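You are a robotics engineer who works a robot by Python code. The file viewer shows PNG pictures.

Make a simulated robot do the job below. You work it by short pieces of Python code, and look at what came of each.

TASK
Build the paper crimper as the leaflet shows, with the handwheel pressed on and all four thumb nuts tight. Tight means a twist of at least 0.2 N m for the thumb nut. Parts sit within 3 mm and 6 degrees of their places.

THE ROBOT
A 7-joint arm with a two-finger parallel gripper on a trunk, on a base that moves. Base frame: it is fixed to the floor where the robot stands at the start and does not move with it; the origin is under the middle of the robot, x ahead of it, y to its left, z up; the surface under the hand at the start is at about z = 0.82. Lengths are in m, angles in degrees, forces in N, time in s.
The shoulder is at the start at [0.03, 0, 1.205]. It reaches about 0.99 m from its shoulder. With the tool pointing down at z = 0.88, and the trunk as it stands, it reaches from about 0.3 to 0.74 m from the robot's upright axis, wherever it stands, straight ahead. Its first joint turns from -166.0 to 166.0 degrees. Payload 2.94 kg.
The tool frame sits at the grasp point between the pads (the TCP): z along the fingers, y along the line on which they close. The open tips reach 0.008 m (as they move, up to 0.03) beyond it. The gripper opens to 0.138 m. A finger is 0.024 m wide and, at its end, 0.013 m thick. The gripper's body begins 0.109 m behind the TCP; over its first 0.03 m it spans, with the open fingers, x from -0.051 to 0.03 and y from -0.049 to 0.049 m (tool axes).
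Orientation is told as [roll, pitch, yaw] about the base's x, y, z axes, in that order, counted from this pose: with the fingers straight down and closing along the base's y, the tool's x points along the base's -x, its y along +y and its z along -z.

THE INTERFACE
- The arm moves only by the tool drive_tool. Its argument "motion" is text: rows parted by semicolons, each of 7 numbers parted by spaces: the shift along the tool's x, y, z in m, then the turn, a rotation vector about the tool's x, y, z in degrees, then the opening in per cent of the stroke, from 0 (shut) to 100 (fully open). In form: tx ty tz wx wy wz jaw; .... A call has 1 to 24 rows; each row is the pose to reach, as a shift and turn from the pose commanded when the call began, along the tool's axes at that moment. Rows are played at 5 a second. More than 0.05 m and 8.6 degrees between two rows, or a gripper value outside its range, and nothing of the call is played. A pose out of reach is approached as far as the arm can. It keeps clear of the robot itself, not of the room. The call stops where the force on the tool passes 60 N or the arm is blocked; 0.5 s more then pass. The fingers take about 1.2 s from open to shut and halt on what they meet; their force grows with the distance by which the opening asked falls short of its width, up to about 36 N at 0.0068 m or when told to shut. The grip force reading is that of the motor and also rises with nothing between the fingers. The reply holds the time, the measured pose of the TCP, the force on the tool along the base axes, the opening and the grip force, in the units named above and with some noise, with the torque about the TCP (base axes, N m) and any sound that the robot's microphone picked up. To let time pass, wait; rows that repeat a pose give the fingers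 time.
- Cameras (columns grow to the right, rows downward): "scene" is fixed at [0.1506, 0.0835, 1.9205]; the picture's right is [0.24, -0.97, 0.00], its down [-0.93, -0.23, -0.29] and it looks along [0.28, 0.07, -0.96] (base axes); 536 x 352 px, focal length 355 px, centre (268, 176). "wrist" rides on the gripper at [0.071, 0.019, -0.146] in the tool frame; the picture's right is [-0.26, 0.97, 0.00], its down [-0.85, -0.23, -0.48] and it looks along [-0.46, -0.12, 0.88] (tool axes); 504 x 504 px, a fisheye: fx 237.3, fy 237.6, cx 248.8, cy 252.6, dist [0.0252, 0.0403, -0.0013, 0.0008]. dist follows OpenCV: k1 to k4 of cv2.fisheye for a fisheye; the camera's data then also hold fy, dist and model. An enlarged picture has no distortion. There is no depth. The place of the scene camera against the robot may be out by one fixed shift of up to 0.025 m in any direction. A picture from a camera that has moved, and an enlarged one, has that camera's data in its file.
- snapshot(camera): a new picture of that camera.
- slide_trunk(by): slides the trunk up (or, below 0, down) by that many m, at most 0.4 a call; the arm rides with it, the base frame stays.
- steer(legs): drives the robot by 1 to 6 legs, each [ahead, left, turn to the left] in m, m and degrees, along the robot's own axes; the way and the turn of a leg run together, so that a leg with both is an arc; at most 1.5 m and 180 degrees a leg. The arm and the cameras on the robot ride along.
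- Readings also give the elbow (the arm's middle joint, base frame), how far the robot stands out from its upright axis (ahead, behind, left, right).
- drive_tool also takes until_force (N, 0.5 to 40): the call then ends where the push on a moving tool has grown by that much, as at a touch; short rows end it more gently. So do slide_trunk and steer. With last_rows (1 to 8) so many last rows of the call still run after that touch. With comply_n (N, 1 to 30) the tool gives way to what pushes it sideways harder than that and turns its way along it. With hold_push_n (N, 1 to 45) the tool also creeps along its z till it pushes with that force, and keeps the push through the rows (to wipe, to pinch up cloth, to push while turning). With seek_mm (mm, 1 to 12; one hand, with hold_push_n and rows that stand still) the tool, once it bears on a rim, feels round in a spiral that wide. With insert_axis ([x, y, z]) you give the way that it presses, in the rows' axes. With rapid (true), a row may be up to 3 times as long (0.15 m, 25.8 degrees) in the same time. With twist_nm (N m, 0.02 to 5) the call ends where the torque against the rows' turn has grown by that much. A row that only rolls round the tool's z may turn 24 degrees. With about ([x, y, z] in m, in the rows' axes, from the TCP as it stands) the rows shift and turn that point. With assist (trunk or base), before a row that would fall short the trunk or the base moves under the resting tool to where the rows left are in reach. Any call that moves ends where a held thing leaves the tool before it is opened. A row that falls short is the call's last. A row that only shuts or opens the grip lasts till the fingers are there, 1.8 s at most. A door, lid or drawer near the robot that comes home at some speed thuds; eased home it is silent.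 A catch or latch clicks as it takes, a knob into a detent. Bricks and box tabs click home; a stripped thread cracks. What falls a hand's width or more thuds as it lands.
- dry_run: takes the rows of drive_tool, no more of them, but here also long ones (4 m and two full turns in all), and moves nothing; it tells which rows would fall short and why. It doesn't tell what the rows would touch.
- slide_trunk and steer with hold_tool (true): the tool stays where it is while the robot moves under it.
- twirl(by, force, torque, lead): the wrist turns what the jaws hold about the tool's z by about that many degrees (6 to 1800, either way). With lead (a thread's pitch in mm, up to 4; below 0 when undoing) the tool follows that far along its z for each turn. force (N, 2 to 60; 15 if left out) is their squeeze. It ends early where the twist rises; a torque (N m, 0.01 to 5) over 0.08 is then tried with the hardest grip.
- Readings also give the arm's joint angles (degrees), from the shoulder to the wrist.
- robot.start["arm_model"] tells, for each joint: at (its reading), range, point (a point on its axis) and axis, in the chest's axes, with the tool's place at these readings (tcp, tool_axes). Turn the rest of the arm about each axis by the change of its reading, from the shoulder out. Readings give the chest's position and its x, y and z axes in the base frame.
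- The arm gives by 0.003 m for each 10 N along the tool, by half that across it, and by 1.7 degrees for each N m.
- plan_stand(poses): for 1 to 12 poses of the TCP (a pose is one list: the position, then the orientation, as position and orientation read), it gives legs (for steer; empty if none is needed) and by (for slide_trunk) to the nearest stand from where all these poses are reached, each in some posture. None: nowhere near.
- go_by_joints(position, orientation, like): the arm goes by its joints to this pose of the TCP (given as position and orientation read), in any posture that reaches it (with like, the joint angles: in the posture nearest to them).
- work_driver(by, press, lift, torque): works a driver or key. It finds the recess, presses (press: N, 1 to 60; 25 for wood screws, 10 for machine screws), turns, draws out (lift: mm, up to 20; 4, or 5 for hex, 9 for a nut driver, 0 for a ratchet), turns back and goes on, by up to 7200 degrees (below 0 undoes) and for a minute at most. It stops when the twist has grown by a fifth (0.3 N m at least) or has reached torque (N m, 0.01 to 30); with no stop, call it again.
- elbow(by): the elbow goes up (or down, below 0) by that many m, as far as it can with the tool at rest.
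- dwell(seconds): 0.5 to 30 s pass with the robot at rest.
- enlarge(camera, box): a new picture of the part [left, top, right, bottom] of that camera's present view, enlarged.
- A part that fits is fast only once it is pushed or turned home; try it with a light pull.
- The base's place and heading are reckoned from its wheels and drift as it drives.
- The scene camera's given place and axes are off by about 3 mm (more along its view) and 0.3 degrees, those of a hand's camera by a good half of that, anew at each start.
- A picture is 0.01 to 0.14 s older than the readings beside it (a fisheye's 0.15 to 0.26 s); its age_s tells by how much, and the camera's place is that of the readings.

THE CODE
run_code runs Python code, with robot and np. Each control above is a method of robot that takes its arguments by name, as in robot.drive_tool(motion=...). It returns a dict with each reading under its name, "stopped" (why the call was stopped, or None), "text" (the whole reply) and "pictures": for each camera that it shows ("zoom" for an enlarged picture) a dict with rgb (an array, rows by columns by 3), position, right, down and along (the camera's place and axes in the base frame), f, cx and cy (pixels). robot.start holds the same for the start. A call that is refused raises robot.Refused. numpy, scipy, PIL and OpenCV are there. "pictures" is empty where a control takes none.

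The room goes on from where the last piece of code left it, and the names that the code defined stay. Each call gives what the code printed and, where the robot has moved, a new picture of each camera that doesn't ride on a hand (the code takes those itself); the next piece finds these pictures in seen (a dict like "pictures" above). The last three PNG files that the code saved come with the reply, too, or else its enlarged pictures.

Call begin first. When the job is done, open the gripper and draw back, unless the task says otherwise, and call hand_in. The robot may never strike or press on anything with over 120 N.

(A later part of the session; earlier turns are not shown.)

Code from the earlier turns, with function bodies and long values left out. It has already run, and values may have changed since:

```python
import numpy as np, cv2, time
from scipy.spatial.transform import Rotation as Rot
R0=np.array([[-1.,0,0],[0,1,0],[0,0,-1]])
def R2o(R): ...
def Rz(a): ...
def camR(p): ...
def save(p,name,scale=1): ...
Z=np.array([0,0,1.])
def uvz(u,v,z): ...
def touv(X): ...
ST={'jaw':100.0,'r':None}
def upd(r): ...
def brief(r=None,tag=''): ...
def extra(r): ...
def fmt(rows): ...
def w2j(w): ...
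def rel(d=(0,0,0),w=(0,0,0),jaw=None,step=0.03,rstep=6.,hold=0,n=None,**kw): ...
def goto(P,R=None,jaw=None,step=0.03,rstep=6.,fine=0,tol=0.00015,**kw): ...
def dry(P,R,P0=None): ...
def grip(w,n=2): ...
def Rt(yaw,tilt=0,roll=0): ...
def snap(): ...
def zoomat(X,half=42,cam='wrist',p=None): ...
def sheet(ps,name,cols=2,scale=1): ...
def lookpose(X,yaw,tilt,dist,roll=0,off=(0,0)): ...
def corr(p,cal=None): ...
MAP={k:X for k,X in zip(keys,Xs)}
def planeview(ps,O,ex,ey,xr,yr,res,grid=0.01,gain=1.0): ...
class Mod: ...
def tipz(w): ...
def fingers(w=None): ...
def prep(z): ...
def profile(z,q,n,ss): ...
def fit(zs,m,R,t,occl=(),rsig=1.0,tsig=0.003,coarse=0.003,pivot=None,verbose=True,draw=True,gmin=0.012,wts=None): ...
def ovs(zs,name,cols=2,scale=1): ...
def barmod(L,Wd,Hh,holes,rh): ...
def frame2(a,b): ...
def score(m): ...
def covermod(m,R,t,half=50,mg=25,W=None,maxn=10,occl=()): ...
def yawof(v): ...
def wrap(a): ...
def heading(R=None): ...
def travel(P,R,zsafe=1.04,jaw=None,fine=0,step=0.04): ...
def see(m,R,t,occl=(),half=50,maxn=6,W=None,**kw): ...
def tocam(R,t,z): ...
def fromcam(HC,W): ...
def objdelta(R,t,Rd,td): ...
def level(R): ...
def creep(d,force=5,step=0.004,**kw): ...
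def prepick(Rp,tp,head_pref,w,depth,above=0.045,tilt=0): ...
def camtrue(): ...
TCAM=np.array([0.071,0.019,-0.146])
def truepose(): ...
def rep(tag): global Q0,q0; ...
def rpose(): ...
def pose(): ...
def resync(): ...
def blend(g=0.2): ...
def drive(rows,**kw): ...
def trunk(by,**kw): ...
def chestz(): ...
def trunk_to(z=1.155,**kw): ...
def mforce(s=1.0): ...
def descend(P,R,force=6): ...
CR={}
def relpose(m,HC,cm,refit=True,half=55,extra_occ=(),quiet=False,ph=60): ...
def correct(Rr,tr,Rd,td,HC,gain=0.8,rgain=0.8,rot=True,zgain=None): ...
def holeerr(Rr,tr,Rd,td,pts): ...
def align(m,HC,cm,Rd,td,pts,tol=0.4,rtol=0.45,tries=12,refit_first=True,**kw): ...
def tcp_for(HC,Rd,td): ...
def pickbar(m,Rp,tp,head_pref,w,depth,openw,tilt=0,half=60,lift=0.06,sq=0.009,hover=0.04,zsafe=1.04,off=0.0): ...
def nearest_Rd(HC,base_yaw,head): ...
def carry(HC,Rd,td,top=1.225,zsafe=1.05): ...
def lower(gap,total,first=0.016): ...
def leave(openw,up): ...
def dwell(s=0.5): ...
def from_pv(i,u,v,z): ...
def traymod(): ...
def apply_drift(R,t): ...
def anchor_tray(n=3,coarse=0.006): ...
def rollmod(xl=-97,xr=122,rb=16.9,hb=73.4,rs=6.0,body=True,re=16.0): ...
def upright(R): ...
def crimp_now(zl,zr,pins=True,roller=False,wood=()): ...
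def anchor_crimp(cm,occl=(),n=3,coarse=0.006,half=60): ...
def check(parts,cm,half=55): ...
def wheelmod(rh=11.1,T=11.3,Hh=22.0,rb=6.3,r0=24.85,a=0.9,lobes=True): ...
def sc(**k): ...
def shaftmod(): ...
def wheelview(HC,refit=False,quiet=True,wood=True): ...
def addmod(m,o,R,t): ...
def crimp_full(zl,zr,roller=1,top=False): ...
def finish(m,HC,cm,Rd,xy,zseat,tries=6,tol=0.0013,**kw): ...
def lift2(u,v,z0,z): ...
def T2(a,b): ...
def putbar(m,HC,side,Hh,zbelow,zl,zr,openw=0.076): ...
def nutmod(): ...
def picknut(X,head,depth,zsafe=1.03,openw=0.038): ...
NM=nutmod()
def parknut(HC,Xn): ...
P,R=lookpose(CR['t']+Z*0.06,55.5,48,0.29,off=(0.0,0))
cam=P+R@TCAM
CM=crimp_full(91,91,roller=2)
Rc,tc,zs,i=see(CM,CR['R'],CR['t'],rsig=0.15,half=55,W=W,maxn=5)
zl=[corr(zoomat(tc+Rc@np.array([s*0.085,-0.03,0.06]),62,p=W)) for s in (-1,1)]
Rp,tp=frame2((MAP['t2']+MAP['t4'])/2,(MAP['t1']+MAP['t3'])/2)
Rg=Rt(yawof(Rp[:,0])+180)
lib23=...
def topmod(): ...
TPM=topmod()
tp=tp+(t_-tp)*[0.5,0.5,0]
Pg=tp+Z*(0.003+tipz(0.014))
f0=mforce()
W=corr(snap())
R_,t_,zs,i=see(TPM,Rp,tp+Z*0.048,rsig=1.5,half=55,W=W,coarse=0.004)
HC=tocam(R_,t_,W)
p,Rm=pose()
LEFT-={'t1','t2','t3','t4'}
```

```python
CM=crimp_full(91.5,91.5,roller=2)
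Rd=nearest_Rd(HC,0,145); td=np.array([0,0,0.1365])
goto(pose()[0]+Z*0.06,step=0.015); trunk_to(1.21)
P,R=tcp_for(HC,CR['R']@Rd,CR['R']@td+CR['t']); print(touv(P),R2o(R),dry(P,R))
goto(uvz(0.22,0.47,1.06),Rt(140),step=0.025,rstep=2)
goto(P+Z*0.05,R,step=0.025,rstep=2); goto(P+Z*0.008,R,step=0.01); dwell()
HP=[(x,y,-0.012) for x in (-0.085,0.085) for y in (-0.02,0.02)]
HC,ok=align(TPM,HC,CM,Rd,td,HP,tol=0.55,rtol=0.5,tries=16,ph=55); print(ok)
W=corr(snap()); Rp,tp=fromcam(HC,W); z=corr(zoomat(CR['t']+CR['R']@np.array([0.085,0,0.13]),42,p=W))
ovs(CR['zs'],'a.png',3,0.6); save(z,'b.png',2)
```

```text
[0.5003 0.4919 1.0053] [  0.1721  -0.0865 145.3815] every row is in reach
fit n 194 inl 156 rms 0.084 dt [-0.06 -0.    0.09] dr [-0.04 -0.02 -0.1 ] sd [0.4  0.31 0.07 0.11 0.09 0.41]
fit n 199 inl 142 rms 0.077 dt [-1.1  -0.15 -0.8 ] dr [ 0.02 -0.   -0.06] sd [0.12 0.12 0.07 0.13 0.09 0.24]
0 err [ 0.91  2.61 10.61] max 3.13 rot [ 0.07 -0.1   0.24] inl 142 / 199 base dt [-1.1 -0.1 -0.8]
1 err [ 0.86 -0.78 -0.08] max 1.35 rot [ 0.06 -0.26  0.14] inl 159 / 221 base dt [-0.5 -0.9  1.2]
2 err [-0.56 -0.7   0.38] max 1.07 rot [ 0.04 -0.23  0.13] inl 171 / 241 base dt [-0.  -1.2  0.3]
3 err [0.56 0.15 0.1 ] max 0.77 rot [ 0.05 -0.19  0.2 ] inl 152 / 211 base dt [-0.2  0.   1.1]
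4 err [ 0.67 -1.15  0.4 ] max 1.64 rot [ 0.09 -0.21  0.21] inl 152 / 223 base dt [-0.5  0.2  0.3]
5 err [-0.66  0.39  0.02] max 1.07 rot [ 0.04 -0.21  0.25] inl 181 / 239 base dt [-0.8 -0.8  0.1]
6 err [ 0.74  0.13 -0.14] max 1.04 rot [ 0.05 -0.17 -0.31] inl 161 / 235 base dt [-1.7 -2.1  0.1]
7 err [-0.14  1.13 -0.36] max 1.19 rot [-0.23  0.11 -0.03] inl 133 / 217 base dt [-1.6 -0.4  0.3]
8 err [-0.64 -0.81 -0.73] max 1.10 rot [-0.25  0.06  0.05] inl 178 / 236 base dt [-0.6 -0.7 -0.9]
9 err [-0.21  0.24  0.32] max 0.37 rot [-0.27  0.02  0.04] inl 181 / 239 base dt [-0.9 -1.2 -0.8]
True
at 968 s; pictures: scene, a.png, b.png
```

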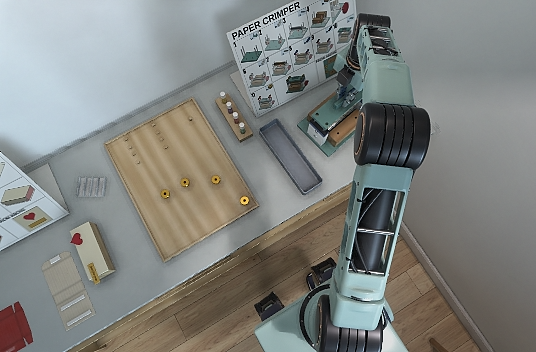

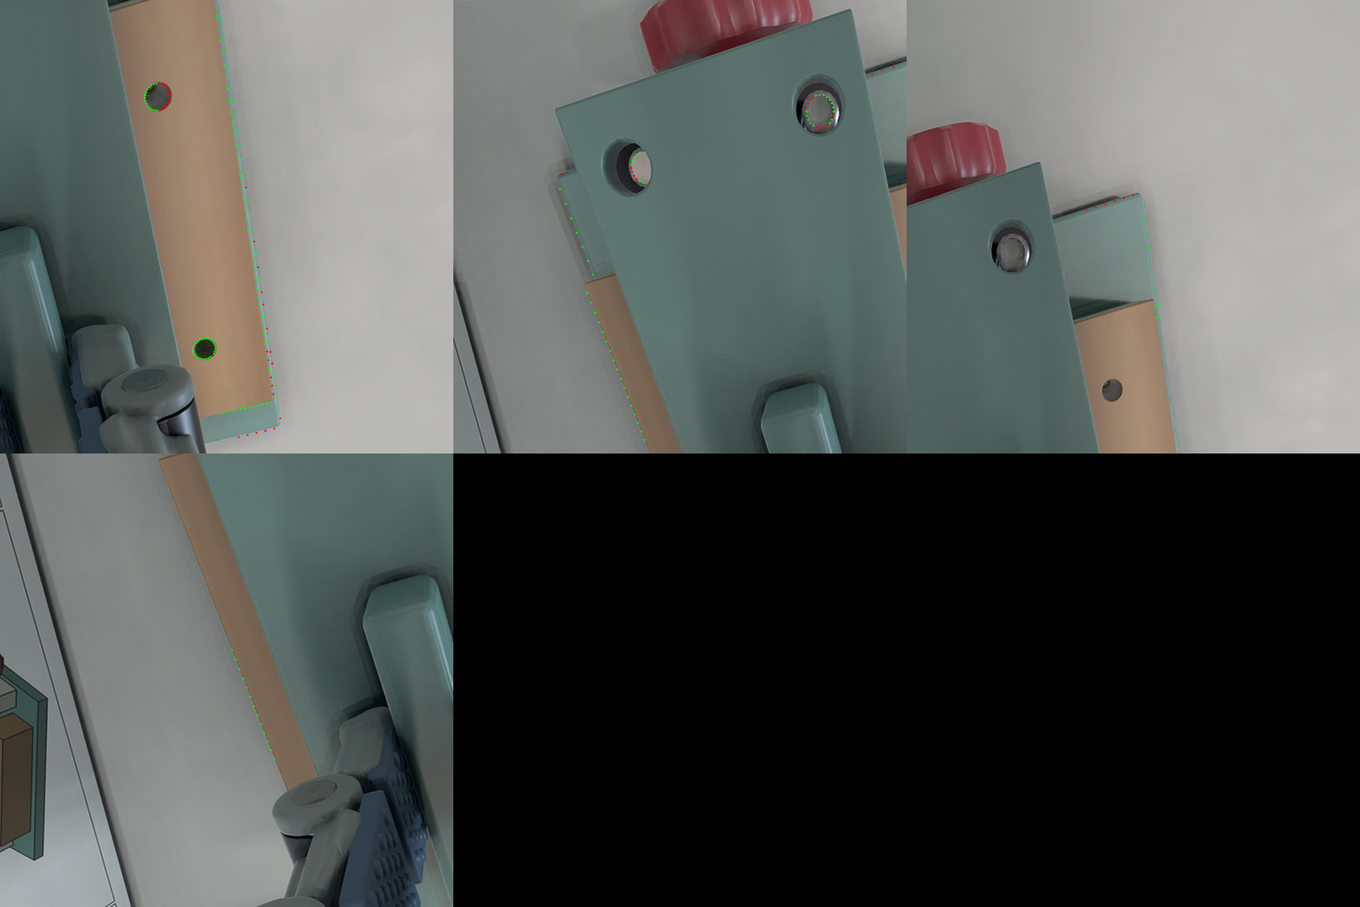

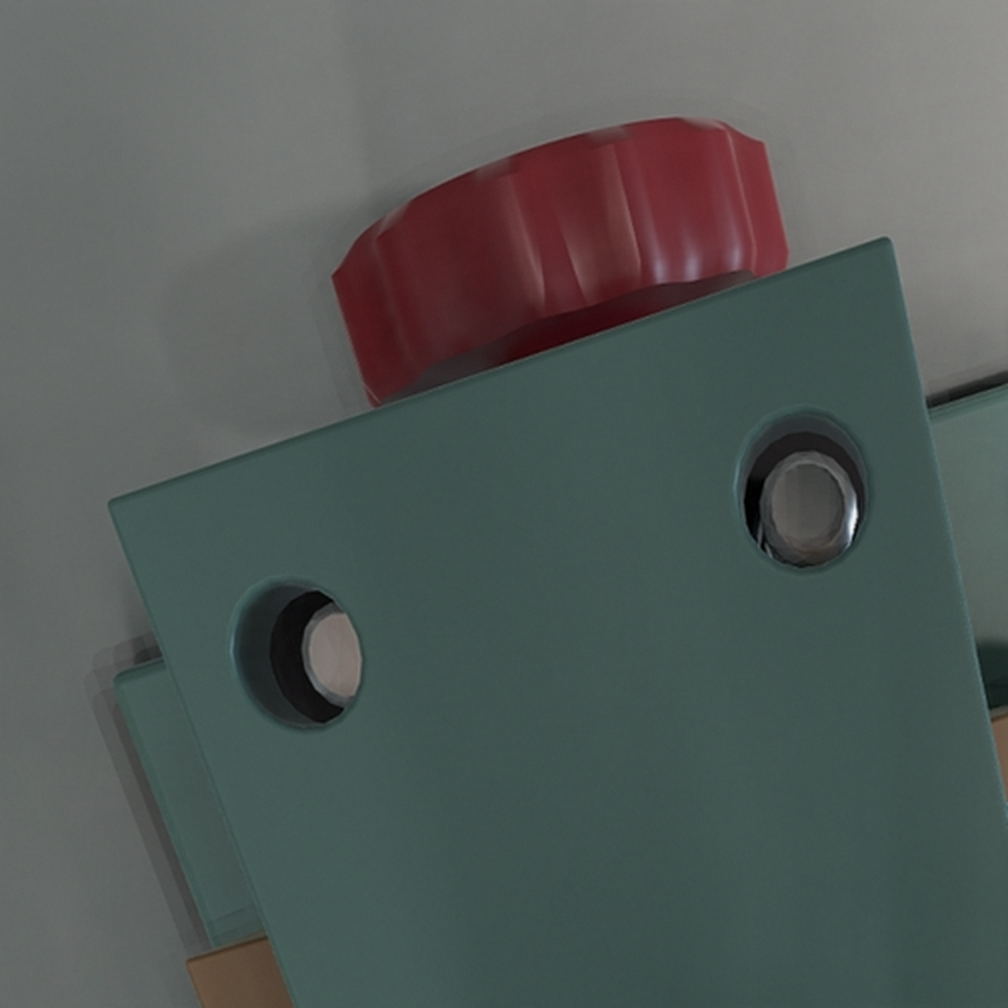

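```python
f0=mforce(); z0=chestz(); r=trunk(-0.039,until_force=4); ST['touched']=bool(r['stopped']); print(round(chestz()-z0,4),mforce()-f0,r['stopped'])
Rr,tr,HC=relpose(TPM,HC,CM,ph=55); print(tr*1000,Rot.from_matrix(Rr@Rd.T).as_rotvec(degrees=True))
save(snap(),'a.png',1.6)
```

```text
-0.0356 [-0.84 -0.09  1.57] the force on the tool changed by as much as was asked; the commanded pose is now the measured one
fit n 187 inl 128 rms 0.080 dt [ 0.03 -0.12  0.7 ] dr [ 0.06 -0.04  0.02] sd [0.41 0.33 0.1  0.11 0.09 0.43]
fit n 305 inl 221 rms 0.086 dt [-0.75 -1.34  0.26] dr [ 0.03  0.06 -0.13] sd [0.06 0.09 0.05 0.07 0.06 0.2 ]
[ -0.6531   0.2715 104.0307] [-0.2316  0.3271  0.1408]
at 973 s; pictures: scene, a.png
```

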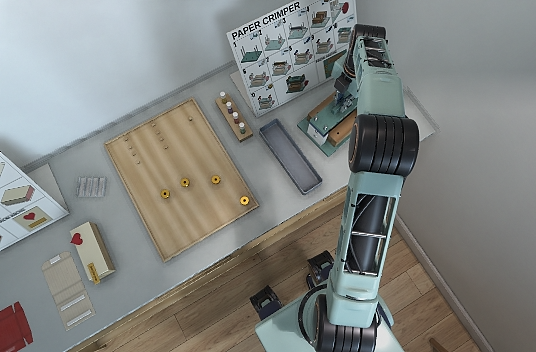

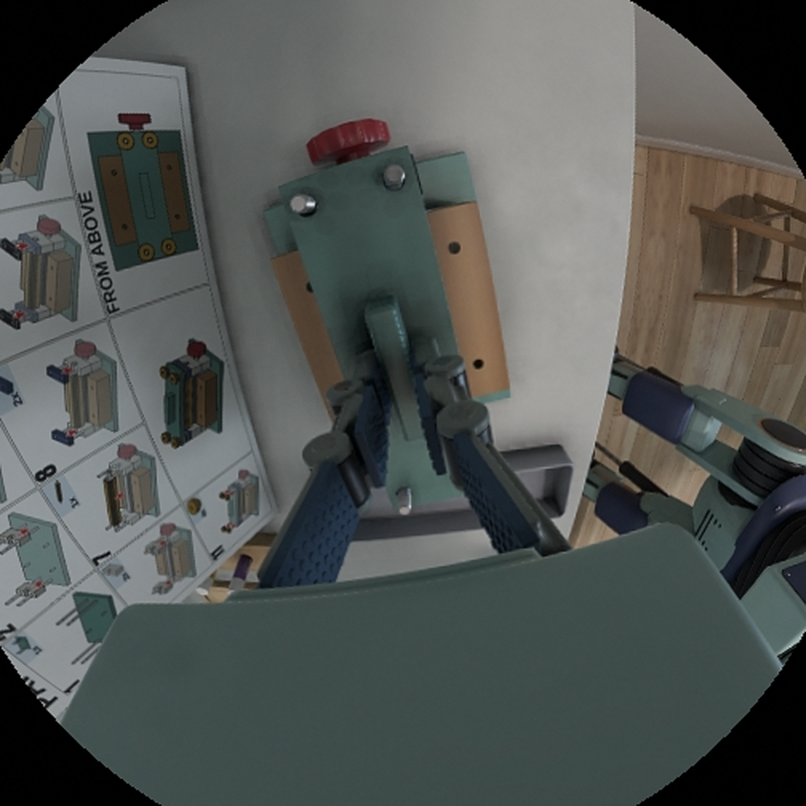

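```python
grip(0.03,3); dwell(); r=creep(Z*0.03,6,step=0.004); assert not r['stopped']
goto(pose()[0]+Z*0.03); trunk_to(1.20)
def finalmod(nuts=()):
    m=crimp_full(103.5,103.5,roller=2); t=topmod(); t.C=[]; t.L=[l for l in t.L if l[0][2]>-1e-6 and l[1][2]>-1e-6]
    addmod(m,t,TOP[0],TOP[1]); m.occ((-98,-30,91),(98,30,103)); m.occ((-35,-7,100),(35,7,123.5))
    for (x,y) in nuts:
        for ang in (15,45,75):
            a,b=14*np.cos(np.radians(ang)),14*np.sin(np.radians(ang)); m.occ((x-a,y-b,103),(x+a,y+b,119.6))
    return m
P,R=lookpose(CR['t']+Z*0.10,100,0,0.27,off=(0.04,0)); goto(P,R,jaw=w2j(0.1),rstep=8); dwell(0.6)
cm=crimp_full(103.5,103.5,roller=2); cm.occ((-98,-30,91),(98,30,103)); cm.occ((-35,-7,100),(35,7,123.5))
W=corr(snap()); Rc,tc,zs,i=see(cm,CR['R'],CR['t'],rsig=0.15,half=50,W=W,maxn=6)
t=topmod(); t.C=[]; R_,t_,z2,i=see(t,Rc,tc+Z*0.1035,rsig=(0.1,0.1,0.5),tsig=(0.002,0.002,0.0003),half=50,W=W,coarse=0.0015)
TOP=(level(Rc.T@R_),Rc.T@(t_-tc)); print(TOP[1]*1e3,yawof(TOP[0][:,0]))
FM=finalmod()
# turn about the tool axis above the left-front post
AX=[];PR=[]
X=CR['t']+CR['R']@np.array([-0.04,-0.02,0.18]); grip(0.09)
for h in (-35,10,55,100,145,100,55,10,-35,55,145):
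    if not AX: goto(X,Rt(h),rstep=8)
    else: rel(w=(0,0,h-hprev),rstep=8)
    hprev=h; dwell(0.6); W=corr(snap()); Rc,tc,zs,i=see(FM,CR['R'],CR['t'],rsig=0.15,half=60,W=W,maxn=4,verbose=False)
    Rk=Rc.T@camR(W); ck=Rc.T@(W['position']-tc); p,Rm=rpose()
    AX.append((h,Rk,ck,i['inl'],i['n'])); PR.append((camR(W).T@(p-W['position']),camR(W).T@Rm,Rc.T@(p-tc)))
    print(h,i['inl'],i['n'],PR[-1][0]*1e3)
```

```text
fit n 365 inl 283 rms 0.065 dt [ 0.57  0.04 -0.09] dr [-0.01 -0.02 -0.1 ] sd [0.07 0.08 0.05 0.06 0.06 0.2 ]
fit n 173 inl 147 rms 0.059 dt [-0.72  0.43 -0.18] dr [-0.   -0.02  0.05] sd [0.1  0.1  0.07 0.09 0.07 0.19]
[ -0.6813   0.3915 103.3217] 0.04761180605699692
-35 365 561 [  2.7975  -4.9578 162.9412]
10 335 416 [  0.4562  -4.4591 163.2908]
55 372 496 [  1.2187  -4.5612 164.5824]
100 458 575 [  0.8742  -4.5988 162.2395]
145 482 630 [ -0.3438  -5.5015 161.4161]
100 442 576 [ -0.8491  -5.4947 162.9834]
55 395 495 [ -0.8857  -4.5118 166.1149]
10 359 426 [ -0.3732  -4.8298 163.699 ]
-35 363 550 [  1.1299  -5.5928 163.5941]
55 397 495 [  1.8352  -3.8214 163.0479]
145 491 628 [ -0.9553  -4.7104 163.1225]
at 1010 s; pictures: scene, 2493_zoom.png, 2494_zoom.png, 2495_zoom.png
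```

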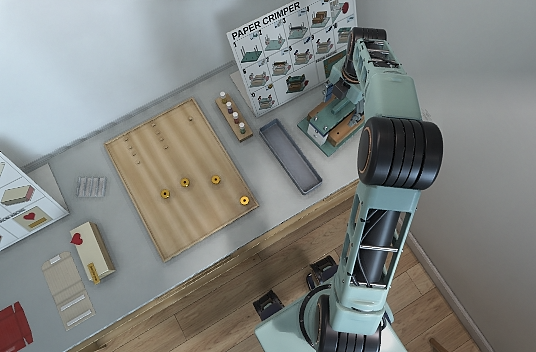

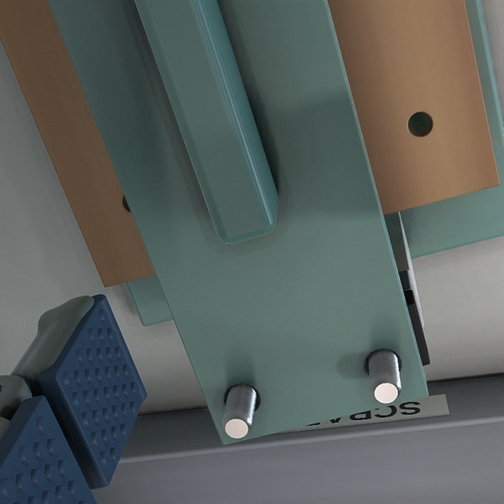

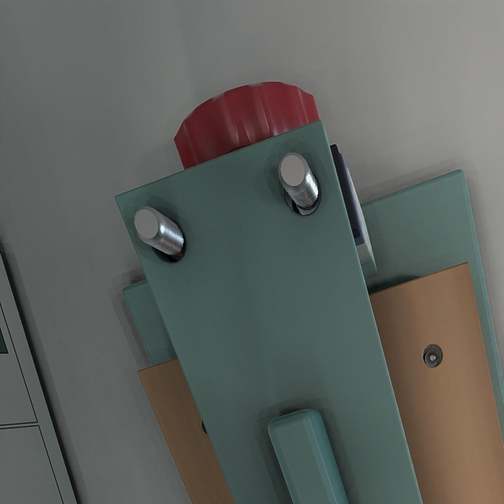

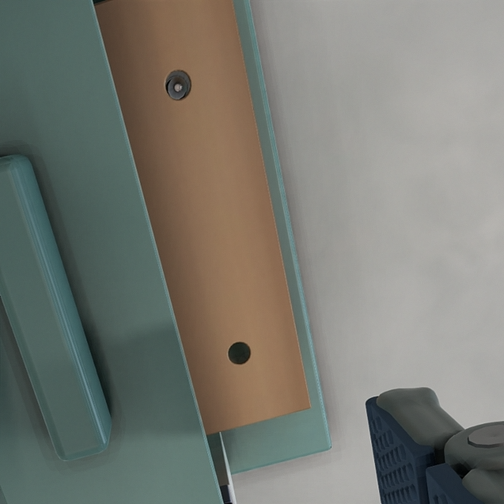

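```python
Rct=Rot.from_matrix([x[1] for x in PR]).mean().as_matrix()   # tool axes in camera frame
pct=np.mean([x[0] for x in PR],0); print('mean reading',pct*1e3,'camera in tool',-Rct.T@pct*1e3)
# least squares: ck+Rk@(pct+Rct[:,:2]@d)=Q
A=[];b=[]
for h,Rk,ck,a_,n_ in AX:
    A.append(np.hstack([(Rk@Rct[:,:2])[:2],-np.eye(2)])); b.append(-(ck+Rk@pct)[:2])
A=np.vstack(A);b=np.concatenate(b); x=np.linalg.lstsq(A,b,rcond=None)[0]; print('axis offset',x[:2]*1e3,'resid',((A@x-b)*1e3).round(2).reshape(-1,2))
print('camera in tool',-Rct.T@(pct+Rct[:,:2]@x[:2])*1e3)
print([ (Rk@Rct[:,2]).round(4)[:2] for h,Rk,ck,a_,n_ in AX])
```

```text
mean reading [  0.4459  -4.8218 163.3665] camera in tool [  71.3928   18.8243 -145.8108]
axis offset [0.2173 0.8914] resid [[ 0.35 -0.29]
 [-0.52 -0.22]
 [-0.89  1.4 ]
 [-0.17  0.41]
 [ 0.2   0.58]
 [-0.04 -0.32]
 [ 0.19 -0.49]
 [ 0.12 -0.27]
 [ 0.22 -0.1 ]
 [ 0.05 -0.39]
 [ 0.48 -0.31]]
camera in tool [  71.1755   17.933  -145.8108]
[array([-0.0025,  0.0011]), array([-0.0003,  0.0006]), array([ 0.0024, -0.0007]), array([0.0013, 0.001 ]), array([ 0.0007, -0.001 ]), array([0.0003, 0.0018]), array([0.0017, 0.0059]), array([-0.0023,  0.0025]), array([-0.0011,  0.0046]), array([0.0027, 0.0038]), array([ 0.0026, -0.0006])]
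at 1010 s; pictures: none, as the robot has not moved
```

```python
TOOLC=(Rct,-Rct@np.array([0.07125,0.0183,-0.1458]))
lib24=r'''
def intool(HC): return TOOLC[0].T@(HC[1]-TOOLC[1]),TOOLC[0].T@HC[0][:,2]
def picknut2(X,head,depth=0.0095,zsafe=1.03):
    Rg=Rt(head); Pg=X-Z*depth+Z*tipz(0.027); Rn=Rz(head)
    travel(Pg+Z*0.03,Rg,jaw=w2j(0.037),zsafe=zsafe); dwell(0.6)
    R_,t_,zs,i=see(NM,Rn,X,rsig=(0.1,0.1,0.01),tsig=(0.003,0.003,0.0006),half=42); print('seen off map',touv(t_-X)*1e3)
    if np.linalg.norm(t_-X)>0.004 or i['inl']<0.4*i['n']: ovs(zs,'a.png'); raise RuntimeError('nut not where expected')
    descend(Pg+(t_-X)*np.array([.5,.5,0]),Rg,4)
    for k in range(12):
        dwell(0.6); W=corr(snap()); R_,t_,zs,i=see(NM,Rn,X,rsig=(0.1,0.1,0.01),tsig=(0.003,0.003,0.0007),half=42,W=W,verbose=False); q,a=intool(tocam(R_,t_,W))
        e=q-[0,0,tipz(0.027)-depth]; print(k,'nut in tool',(q*1e3).round(2),i['inl'])
        if abs(e[0])<0.00035 and abs(e[1])<0.0007 and abs(e[2])<0.0013: break
        rel(pose()[1]@(e*[0.8,0.8,0.5]),hold=1)
    grip(0.017,3); dwell(); brief(tag='gripped')
    if abs(ST['r']['gripper_width']-0.027)>0.003: raise RuntimeError('odd width')
    creep(Z*0.01,10,step=0.003); rel(Z*0.03); dwell(0.7)
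    W=corr(snap()); R_,t_=fromcam((TOOLC[0]@R0,TOOLC[1]+TOOLC[0]@q),W)
    R_,t_,zs,i=see(NM,R_,t_,rsig=(0.3,0.3,0.01),tsig=(0.002,0.002,0.0004),half=42,W=W,coarse=0.0012); HC=tocam(R_,t_,W)
    print('held',intool(HC)[0]*1e3,intool(HC)[1]); ovs(zs,'a.png',1); return HC
'''
open('lib.py','a').write(lib24); exec(lib24)
goto(pose()[0]+Z*0.03); goto(uvz(0.25,0.45,1.04),Rt(70),rstep=8,step=0.04); trunk_to(1.17)
HC=picknut2(MAP['n4'],45,zsafe=0.98)
```

```text
fit n 138 inl 109 rms 0.074 dt [ 0.94  0.96 -0.15] dr [0. 0. 0.] sd [0.1  0.1  0.01 0.19 0.14 0.54]
seen off map [-0.9582  0.9375 -0.1446]
0 nut in tool [-0.57 -0.69 19.75] 113
1 nut in tool [-0.19  0.78 19.39] 107
2 nut in tool [ 0.45 -0.1  19.22] 99
3 nut in tool [ 0.46 -0.11 19.23] 99
4 nut in tool [ 0.45 -0.11 19.22] 99
5 nut in tool [-0.29  0.7  19.77] 110
gripped t 1026.8 uvz [0.1111 0.4123 0.8657] o [0.2, 0.0, 45.0] F [-0.28, 0.14, 0.02] T [-0.02, -0.01, 0.0] w 0.0255 g 35.4  
fit n 118 inl 95 rms 0.072 dt [ 0.09 -0.19  0.06] dr [-0.01 -0.02 -0.  ] sd [0.29 0.29 0.01 0.16 0.12 0.38]
held [-0.3769  0.5035 19.7007] [ 0.0004  0.0001 -1.    ]
at 1029 s; pictures: scene, a.png
```

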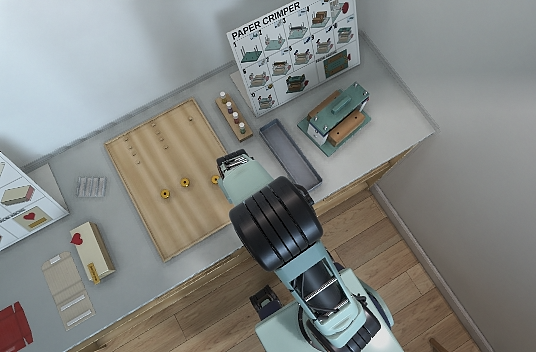

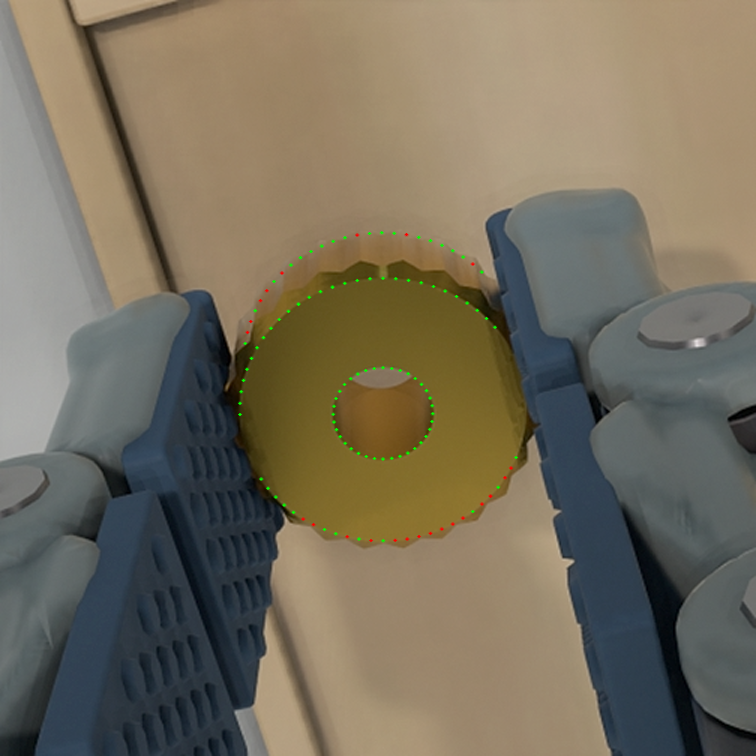

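```python
lib25=r'''
def overpost(HC,xy,cm,head=100.5):
    W=corr(snap()); Rp,tp=fromcam(HC,W)
    Rd=CR['R'].T@Rz(head-heading()+yawof(Rp[:,0])); td=np.array([xy[0],xy[1],0.120+0.016+0.0035])
    carry(HC,Rd,td,top=1.20,zsafe=1.04)
    HC,ok=align(NM,HC,cm,Rd,td,[(0,0,-0.016)],tol=0.35,rtol=0.4,tries=20,refit_first=False); ovs(CR['zs'],'a.png',3,0.6)
    return ok
def toolrel(cm,verbose=False,half=60):
    """tool pose in the crimper's frame, by sight"""
    W=corr(snap()); Rc,tc,zs,i=see(cm,CR['R'],CR['t'],rsig=0.15,half=half,W=W,maxn=4,verbose=verbose)
    Rt_,pt=fromcam(TOOLC,W); CR['last']=(Rc,tc,i); CR['zs']=zs; CR['W']=W
    return Rc.T@Rt_,Rc.T@(pt-tc)
def nutrel(xy,zguess,sz=0.003):
    """nut's top in the crimper's frame, taking it to be on the post's axis; call toolrel first"""
    Rc,tc,i=CR['last']; best=None; z=corr(zoomat(Rc@np.array([xy[0],xy[1],zguess])+tc,42,p=CR['W']))
    for dz in np.arange(-sz,sz+1e-9,0.0007):
        R_,t_,j=fit([z],NM,Rc,Rc@np.array([xy[0],xy[1],zguess+dz])+tc,[fingers()],rsig=(0.2,0.2,0.01),tsig=(0.0001,0.0001,0.002),coarse=0,verbose=False,draw=False)
        if best is None or j['inl']>best[1]['inl']: best=(Rc.T@(t_-tc),j)
    CR['nz']=z; return best[0],best[1]['inl'],best[1]['n']
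'''
open('lib.py','a').write(lib25); exec(lib25)
xy=(-0.085,0.02)
ok=overpost(HC,xy,FM); print(ok)
if ok:
    f0=mforce(); z0=chestz(); r=trunk(-0.012,until_force=3); print(round(chestz()-z0,4),mforce()-f0,extra(r))
    Rr,tr,_=relpose(NM,HC,FM,refit=False); print(tr*1e3)
    save(zoomat(pose()[0]-Z*0.03,50),'b.png',1.5)
```

```text
over t 1034.9 uvz [0.4154 0.4959 1.0041] o [-0.1, 0.2, 100.5] F [-0.25, -0.14, -0.51] T [0.0, 0.0, -0.01] w 0.0255 g 35.7  
fit n 525 inl 422 rms 0.073 dt [-0.45 -0.03  0.69] dr [-0.04 -0.03 -0.15] sd [0.06 0.07 0.04 0.06 0.04 0.1 ]
0 err [ 1.15 -0.78  8.83] max 1.39 rot [ 0.05 -0.28  0.01] inl 422 / 525 base dt [-0.4 -0.   0.7]
1 err [ 0.04 -0.28  1.26] max 0.28 rot [ 0.05 -0.29  0.  ] inl 415 / 513 base dt [-0.2 -0.8  0.5]
True
-0.011 [-0.03 -0.24  0.23] 
fit n 462 inl 383 rms 0.077 dt [-1.16 -1.39 -0.67] dr [-0.03 -0.04 -0.1 ] sd [0.06 0.07 0.04 0.06 0.05 0.1 ]
[-84.9377  19.852  128.595 ]
at 1040 s; pictures: scene, a.png, b.png
```

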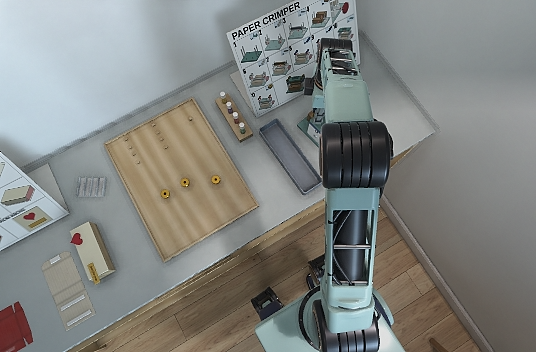

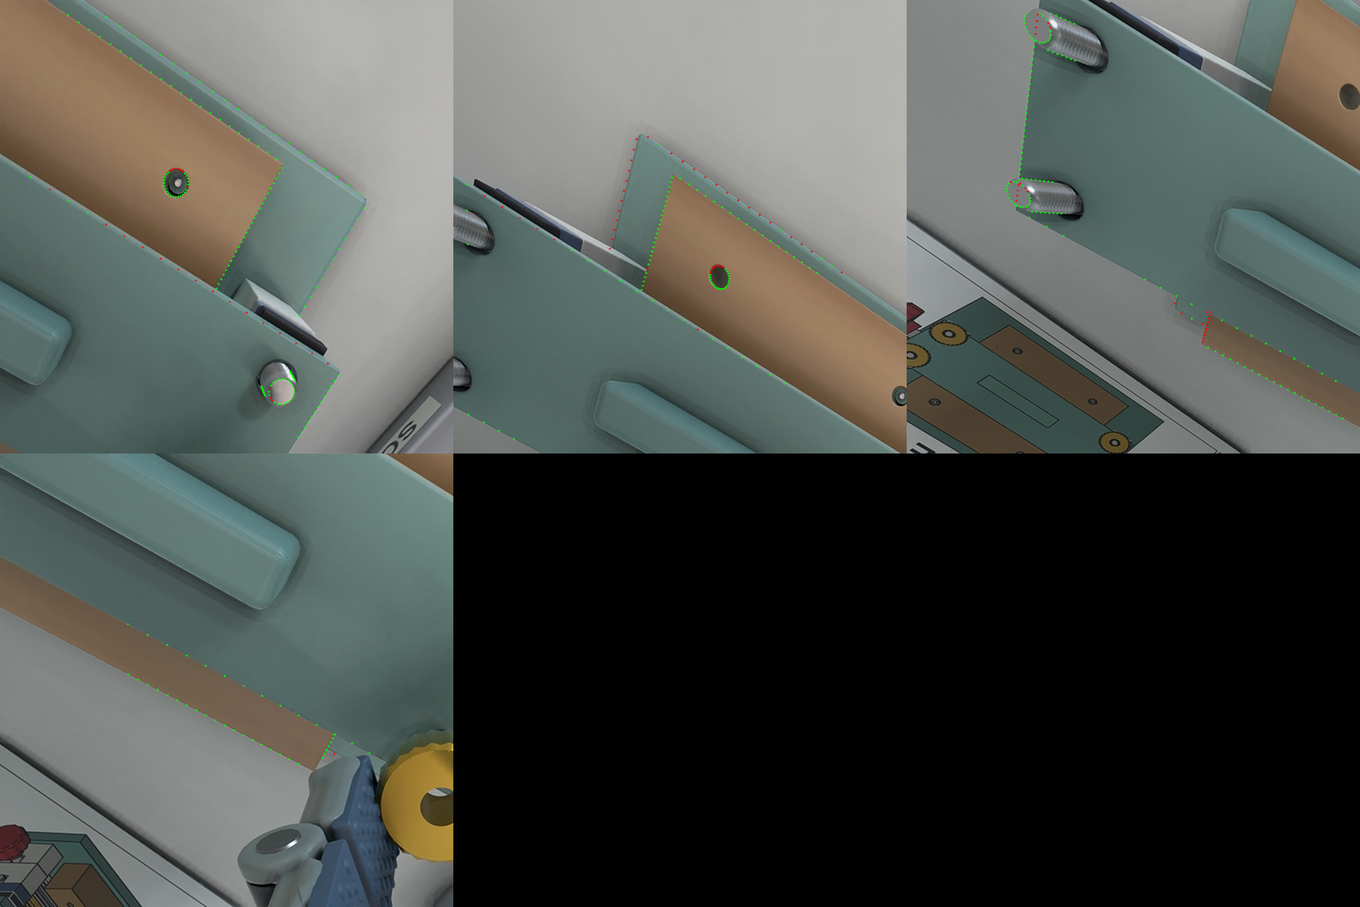

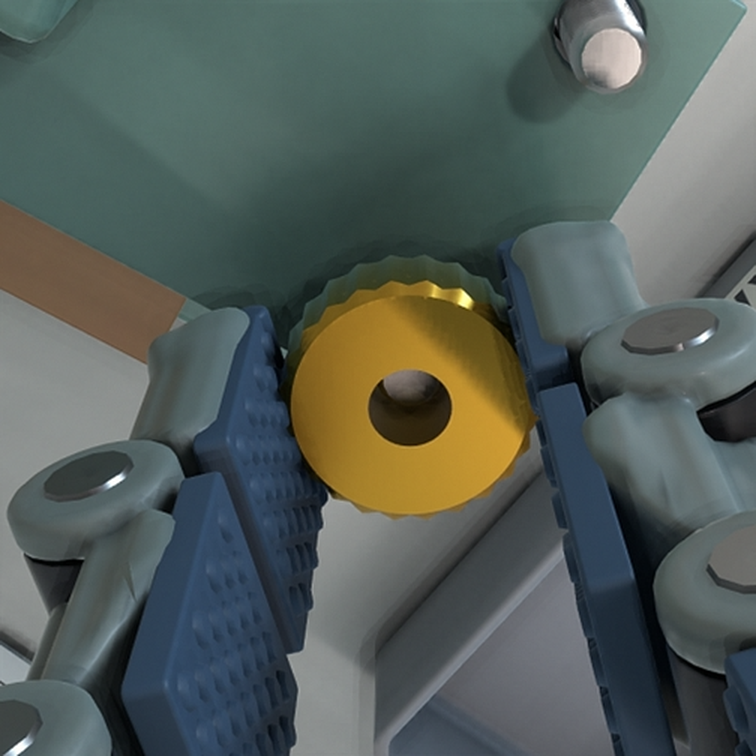

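```python
import inspect
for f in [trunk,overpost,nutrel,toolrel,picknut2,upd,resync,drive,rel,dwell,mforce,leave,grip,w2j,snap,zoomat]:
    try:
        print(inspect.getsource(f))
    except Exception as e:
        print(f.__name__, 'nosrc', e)
brief(tag='now')
print(HC)
```

```text
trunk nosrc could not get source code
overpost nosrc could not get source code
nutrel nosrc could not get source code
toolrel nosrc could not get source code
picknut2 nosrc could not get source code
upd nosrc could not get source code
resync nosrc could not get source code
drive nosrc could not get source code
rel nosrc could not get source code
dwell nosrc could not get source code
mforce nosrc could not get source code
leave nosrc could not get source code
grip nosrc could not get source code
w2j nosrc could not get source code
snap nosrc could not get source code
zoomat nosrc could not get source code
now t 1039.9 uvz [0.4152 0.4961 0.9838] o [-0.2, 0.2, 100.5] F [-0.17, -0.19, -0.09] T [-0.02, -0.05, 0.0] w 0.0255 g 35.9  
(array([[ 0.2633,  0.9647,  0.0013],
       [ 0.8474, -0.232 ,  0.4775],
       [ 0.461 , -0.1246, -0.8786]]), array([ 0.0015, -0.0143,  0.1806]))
at 1040 s; pictures: none, as the robot has not moved
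```

```python
s=open('lib.py').read()
import re
def show(name):
    ms=[m.start() for m in re.finditer(r'^def '+name+r'\(',s,re.M)]
    if not ms: print('##',name,'not in lib'); return
    i=ms[-1]; m=re.search(r'^\S',s[i+4:].split('\n',1)[1],re.M)
    j=i+4+len(s[i+4:].split('\n',1)[0])+1+(m.start() if m else 100000)
    print(s[i:j])
for n in ['trunk','overpost','nutrel','toolrel','picknut2','upd','resync','drive','rel','dwell','mforce']: show(n)
```

```text
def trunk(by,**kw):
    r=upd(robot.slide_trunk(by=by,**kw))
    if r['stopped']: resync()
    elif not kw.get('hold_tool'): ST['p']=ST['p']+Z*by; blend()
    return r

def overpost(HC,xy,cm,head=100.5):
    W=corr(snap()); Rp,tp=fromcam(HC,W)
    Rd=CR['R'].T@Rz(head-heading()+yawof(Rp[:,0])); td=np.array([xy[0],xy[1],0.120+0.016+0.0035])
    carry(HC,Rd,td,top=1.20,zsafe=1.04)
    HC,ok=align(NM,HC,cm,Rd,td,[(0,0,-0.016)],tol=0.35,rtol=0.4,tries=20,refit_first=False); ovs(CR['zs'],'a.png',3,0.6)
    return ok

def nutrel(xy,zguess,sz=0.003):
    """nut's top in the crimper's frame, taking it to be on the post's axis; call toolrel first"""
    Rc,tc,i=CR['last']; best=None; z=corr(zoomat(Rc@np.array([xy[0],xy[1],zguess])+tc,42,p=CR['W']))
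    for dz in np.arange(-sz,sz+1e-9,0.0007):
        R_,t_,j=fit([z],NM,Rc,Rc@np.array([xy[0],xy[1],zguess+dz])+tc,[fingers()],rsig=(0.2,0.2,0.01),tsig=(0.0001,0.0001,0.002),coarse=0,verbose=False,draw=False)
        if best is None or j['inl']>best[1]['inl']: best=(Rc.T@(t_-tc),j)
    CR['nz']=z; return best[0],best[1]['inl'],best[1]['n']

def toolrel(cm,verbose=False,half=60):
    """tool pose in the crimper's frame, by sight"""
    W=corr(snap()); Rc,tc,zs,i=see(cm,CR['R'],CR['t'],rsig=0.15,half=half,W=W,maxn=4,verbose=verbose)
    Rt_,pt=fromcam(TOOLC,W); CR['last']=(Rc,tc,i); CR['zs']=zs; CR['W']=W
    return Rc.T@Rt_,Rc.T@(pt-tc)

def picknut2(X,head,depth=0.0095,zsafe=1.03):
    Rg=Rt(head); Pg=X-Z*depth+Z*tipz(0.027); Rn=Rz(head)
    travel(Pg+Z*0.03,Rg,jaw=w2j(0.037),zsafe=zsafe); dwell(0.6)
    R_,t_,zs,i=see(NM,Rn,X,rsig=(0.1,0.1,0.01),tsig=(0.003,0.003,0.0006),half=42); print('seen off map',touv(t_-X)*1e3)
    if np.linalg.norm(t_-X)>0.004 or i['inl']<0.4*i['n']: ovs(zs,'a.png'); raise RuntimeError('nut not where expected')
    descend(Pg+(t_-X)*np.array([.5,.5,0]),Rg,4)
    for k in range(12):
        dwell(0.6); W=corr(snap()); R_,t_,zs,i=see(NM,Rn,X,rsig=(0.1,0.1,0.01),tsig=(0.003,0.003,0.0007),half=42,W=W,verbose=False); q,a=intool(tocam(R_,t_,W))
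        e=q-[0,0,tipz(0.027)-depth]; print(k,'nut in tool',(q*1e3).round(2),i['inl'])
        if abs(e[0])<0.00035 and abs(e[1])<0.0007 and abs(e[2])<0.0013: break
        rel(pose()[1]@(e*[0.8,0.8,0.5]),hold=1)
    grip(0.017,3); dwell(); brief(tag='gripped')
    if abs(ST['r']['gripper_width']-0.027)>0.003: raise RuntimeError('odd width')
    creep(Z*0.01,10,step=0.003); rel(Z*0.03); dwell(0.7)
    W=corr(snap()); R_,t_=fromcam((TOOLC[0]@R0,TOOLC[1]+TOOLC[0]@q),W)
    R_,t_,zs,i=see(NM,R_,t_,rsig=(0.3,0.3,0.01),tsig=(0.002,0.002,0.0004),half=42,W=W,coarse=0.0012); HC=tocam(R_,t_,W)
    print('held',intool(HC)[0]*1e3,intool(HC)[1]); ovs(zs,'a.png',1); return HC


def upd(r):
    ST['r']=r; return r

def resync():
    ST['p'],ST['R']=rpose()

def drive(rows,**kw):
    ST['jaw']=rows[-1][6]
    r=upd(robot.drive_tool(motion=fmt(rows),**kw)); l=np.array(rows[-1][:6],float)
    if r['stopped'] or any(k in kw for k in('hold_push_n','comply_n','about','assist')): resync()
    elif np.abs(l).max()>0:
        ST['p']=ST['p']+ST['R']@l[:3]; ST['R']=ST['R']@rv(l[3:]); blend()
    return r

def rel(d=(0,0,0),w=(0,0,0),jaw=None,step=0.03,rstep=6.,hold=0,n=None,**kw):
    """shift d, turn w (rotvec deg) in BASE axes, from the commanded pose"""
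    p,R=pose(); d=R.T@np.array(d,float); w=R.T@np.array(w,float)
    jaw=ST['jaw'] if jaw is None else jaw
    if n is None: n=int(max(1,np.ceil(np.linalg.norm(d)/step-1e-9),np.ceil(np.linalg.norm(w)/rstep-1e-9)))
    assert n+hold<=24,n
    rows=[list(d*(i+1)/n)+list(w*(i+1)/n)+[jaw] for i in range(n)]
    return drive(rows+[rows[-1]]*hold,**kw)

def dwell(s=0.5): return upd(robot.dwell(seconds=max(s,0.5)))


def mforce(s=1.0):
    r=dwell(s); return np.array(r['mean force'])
at 1040 s; pictures: none, as the robot has not moved
```

```python
xy=(-0.085,0.02)
print(mforce(1.0))
r=trunk(-0.006,until_force=3); brief(tag='down'); print(r['text'])
print(mforce(1.0))
Rr,pt=toolrel(FM); print(pt*1e3, nutrel(xy,pt[2]-0.0197))
ovs(CR['zs'],'a.png',3,0.6); save(CR['nz']['rgb'],'b.png')
```

```text
[-0.23  0.3  -0.58]
down t 1041.8 uvz [0.4149 0.496  0.9806] o [-0.1, 0.2, 100.5] F [0.1, 0.5, 1.8] T [-0.04, 0.07, 0.03] w 0.0255 g 35.4  
t: 1041.8
position: [0.6441, 0.0574, 0.9806]
orientation: [-0.1, 0.2, 100.5]
wrist_force: [0.1, 0.5, 1.8]
wrist_torque: [-0.04, 0.07, 0.03]
gripper_width: 0.0255
finger_force: 35.4
joint angles: [23.5, 38.9, -10.0, 89.9, 7.7, 51.8, -92.0]
elbow: [0.3501, 0.0137, 1.4419]
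trunk travel left (down, up): [-0.4, 0.054]
robot x, y, heading: [0.0937, -0.0917, 44.7]
stands out: [0.557, 0.283, 0.283, 0.348]
chest position: [0.0914, -0.0937, 1.1819]
chest axes: [[0.7135, 0.7006, 0.0003], [-0.7006, 0.7135, -0.0002], [-0.0003, -0.0001, 1.0]]
[-0.3   0.71  2.53]
[-84.6696  20.1533 143.5848] (array([-0.085 ,  0.02  ,  0.1243]), 89, 105)
at 1043 s; pictures: scene, a.png, b.png
```

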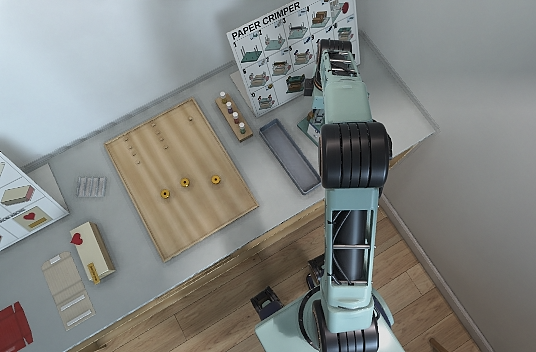

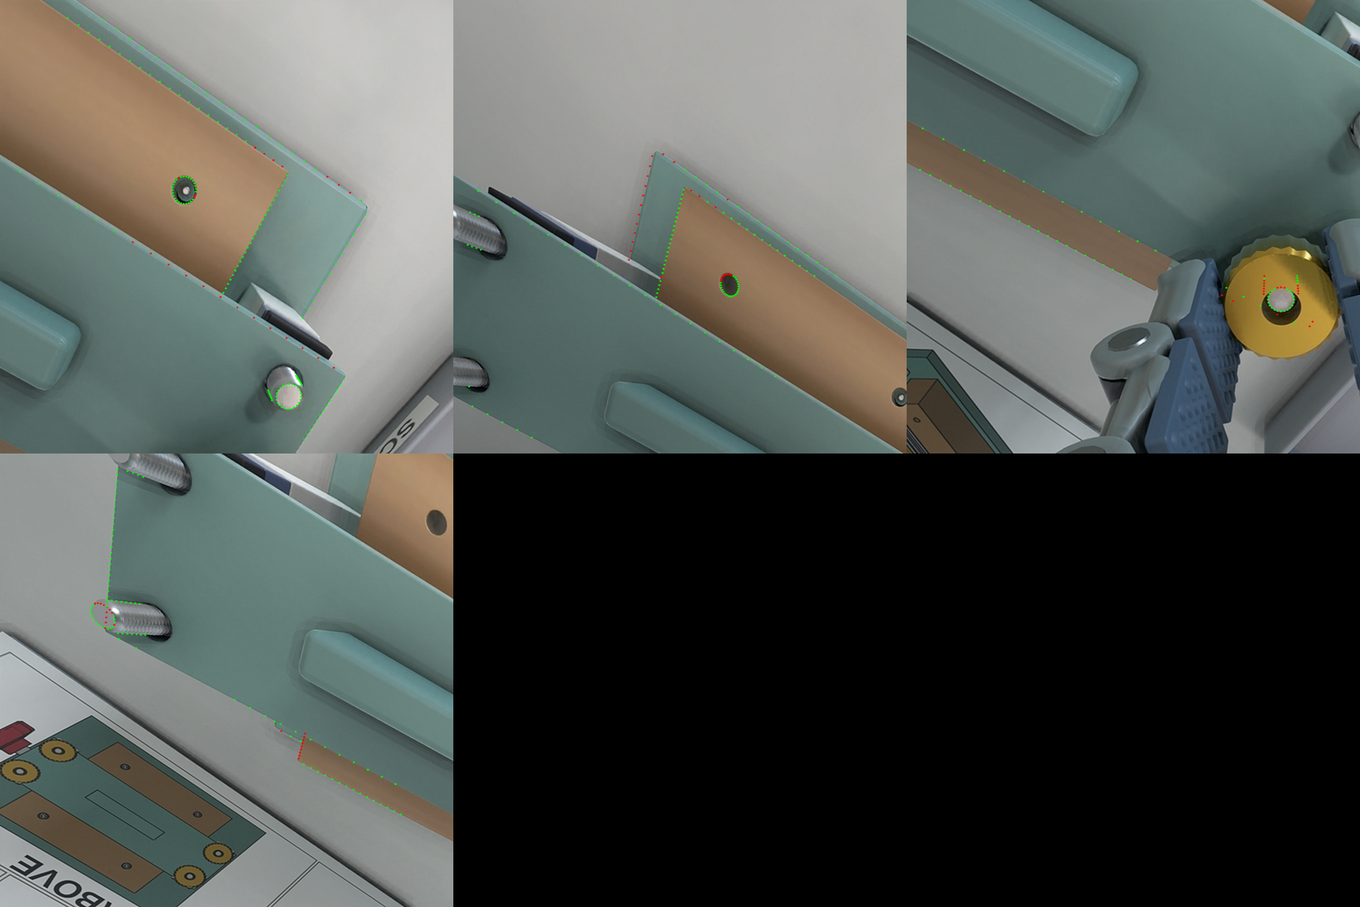

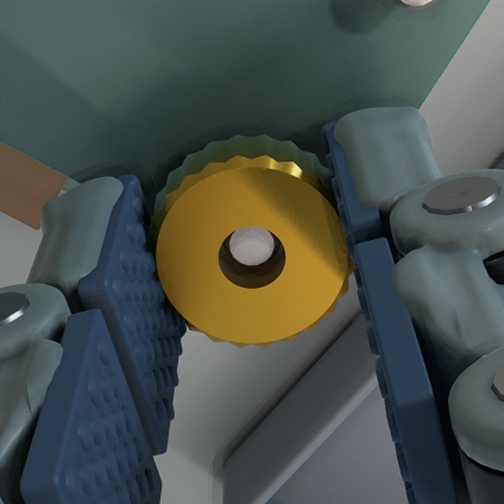

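```python
r=upd(robot.twirl(by=200,lead=1.25,torque=0.35,force=15)); resync(); print(r['text'])
print(mforce(0.8))
Rr,pt=toolrel(FM); print(pt*1e3, nutrel(xy,0.1236))
save(CR['W']['rgb'],'a.png'); save(CR['nz']['rgb'],'b.png')
```

```text
t: 1050.5
position: [0.6431, 0.0586, 0.9774]
orientation: [-0.1, 0.0, -99.7]
wrist_force: [0.1, -0.2, -0.3]
mean force: [0.02, -0.21, 0.4]
wrist_torque: [0.01, 0.0, 0.02]
gripper_width: 0.0387
finger_force: 0.0
joint angles: [1.8, 46.2, -43.1, 89.9, 35.4, 58.3, 88.9]
elbow: [0.3326, 0.0971, 1.4104]
trunk travel left (down, up): [-0.4, 0.054]
robot x, y, heading: [0.0937, -0.0917, 44.7]
stands out: [0.592, 0.283, 0.283, 0.334]
chest position: [0.0923, -0.0945, 1.1785]
chest axes: [[0.7136, 0.7006, 0.0], [-0.7006, 0.7136, 0.0], [0.0, 0.0, 1.0]]
fingers rolled: 200.0
strokes: 2
[ 0.07 -0.11 -0.01]
[-85.3449  19.6112 141.6922] (array([-0.085 ,  0.02  ,  0.1235]), 112, 138)
at 1051 s; pictures: scene, a.png, b.png
```

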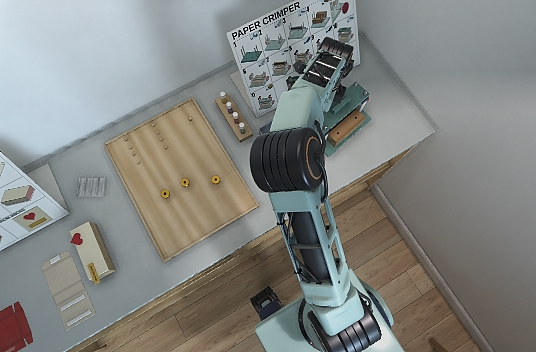

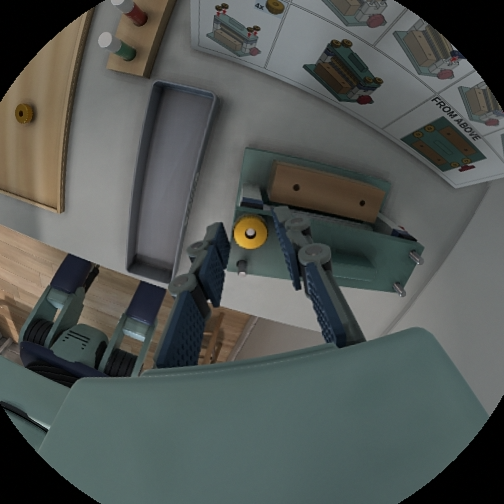

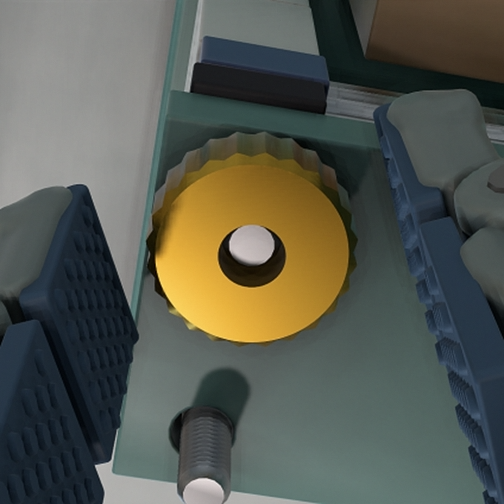

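```python
Rc,tc,i=CR['last']; print('crimper now',touv(tc),yawof(Rc[:,0]),'map',touv(CR['t']),yawof(CR['R'][:,0]))
ST['jaw']=w2j(0.0375); print(ST['jaw'])
trunk(0.025); brief(tag='up')
def roll(a,jaw=None,step=20.,hold=0,**kw):
    """pure roll; a>0 raises the heading (undoing way)"""
    n=int(np.ceil(abs(a)/step)); jaw=ST['jaw'] if jaw is None else jaw
    rows=[[0,0,0,0,0,-a*(k+1)/n,jaw] for k in range(n)]
    return drive(rows+[rows[-1]]*hold,**kw)
print(robot.dry_run(motion=fmt([[0,0,0,0,0,-20*(k+1),ST['jaw']] for k in range(10)]))['text'])
roll(200.2); dwell(0.6); brief(tag='back'); print(ST['r']['joint angles'],ST['r']['elbow'])
Rr,pt=toolrel(FM); print(pt*1e3,Rr[:,2]); Rc,tc,i=CR['last']; print('crimper now',touv(tc),yawof(Rc[:,0]))
save(CR['W']['rgb'],'a.png')
```

```text
crimper now [0.502  0.4916 0.8368] -34.62683795741002 map [0.5011 0.4917 0.8362] -34.565123830907645
27.173913043478258
up t 1052.3 uvz [0.4138 0.496  1.0036] o [-0.1, 0.0, -99.7] F [-1.3, -0.6, 0.0] T [0.01, 0.01, 0.01] w 0.0387 g 0.0  
every row is in reach
back t 1055.5 uvz [0.4142 0.4963 1.0037] o [0.0, 0.0, 100.4] F [-0.15, 0.38, -0.12] T [0.03, 0.01, 0.02] w 0.0376 g 0.1  
[33.2, 38.3, 3.8, 90.0, -3.0, 51.7, -84.3] [0.3582, -0.0244, 1.4668]
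[-85.3336  20.2099 167.1442] [ 0.0007  0.0025 -1.    ]
crimper now [0.501  0.4912 0.8365] -34.79993259297216
at 1055 s; pictures: scene, a.png
```

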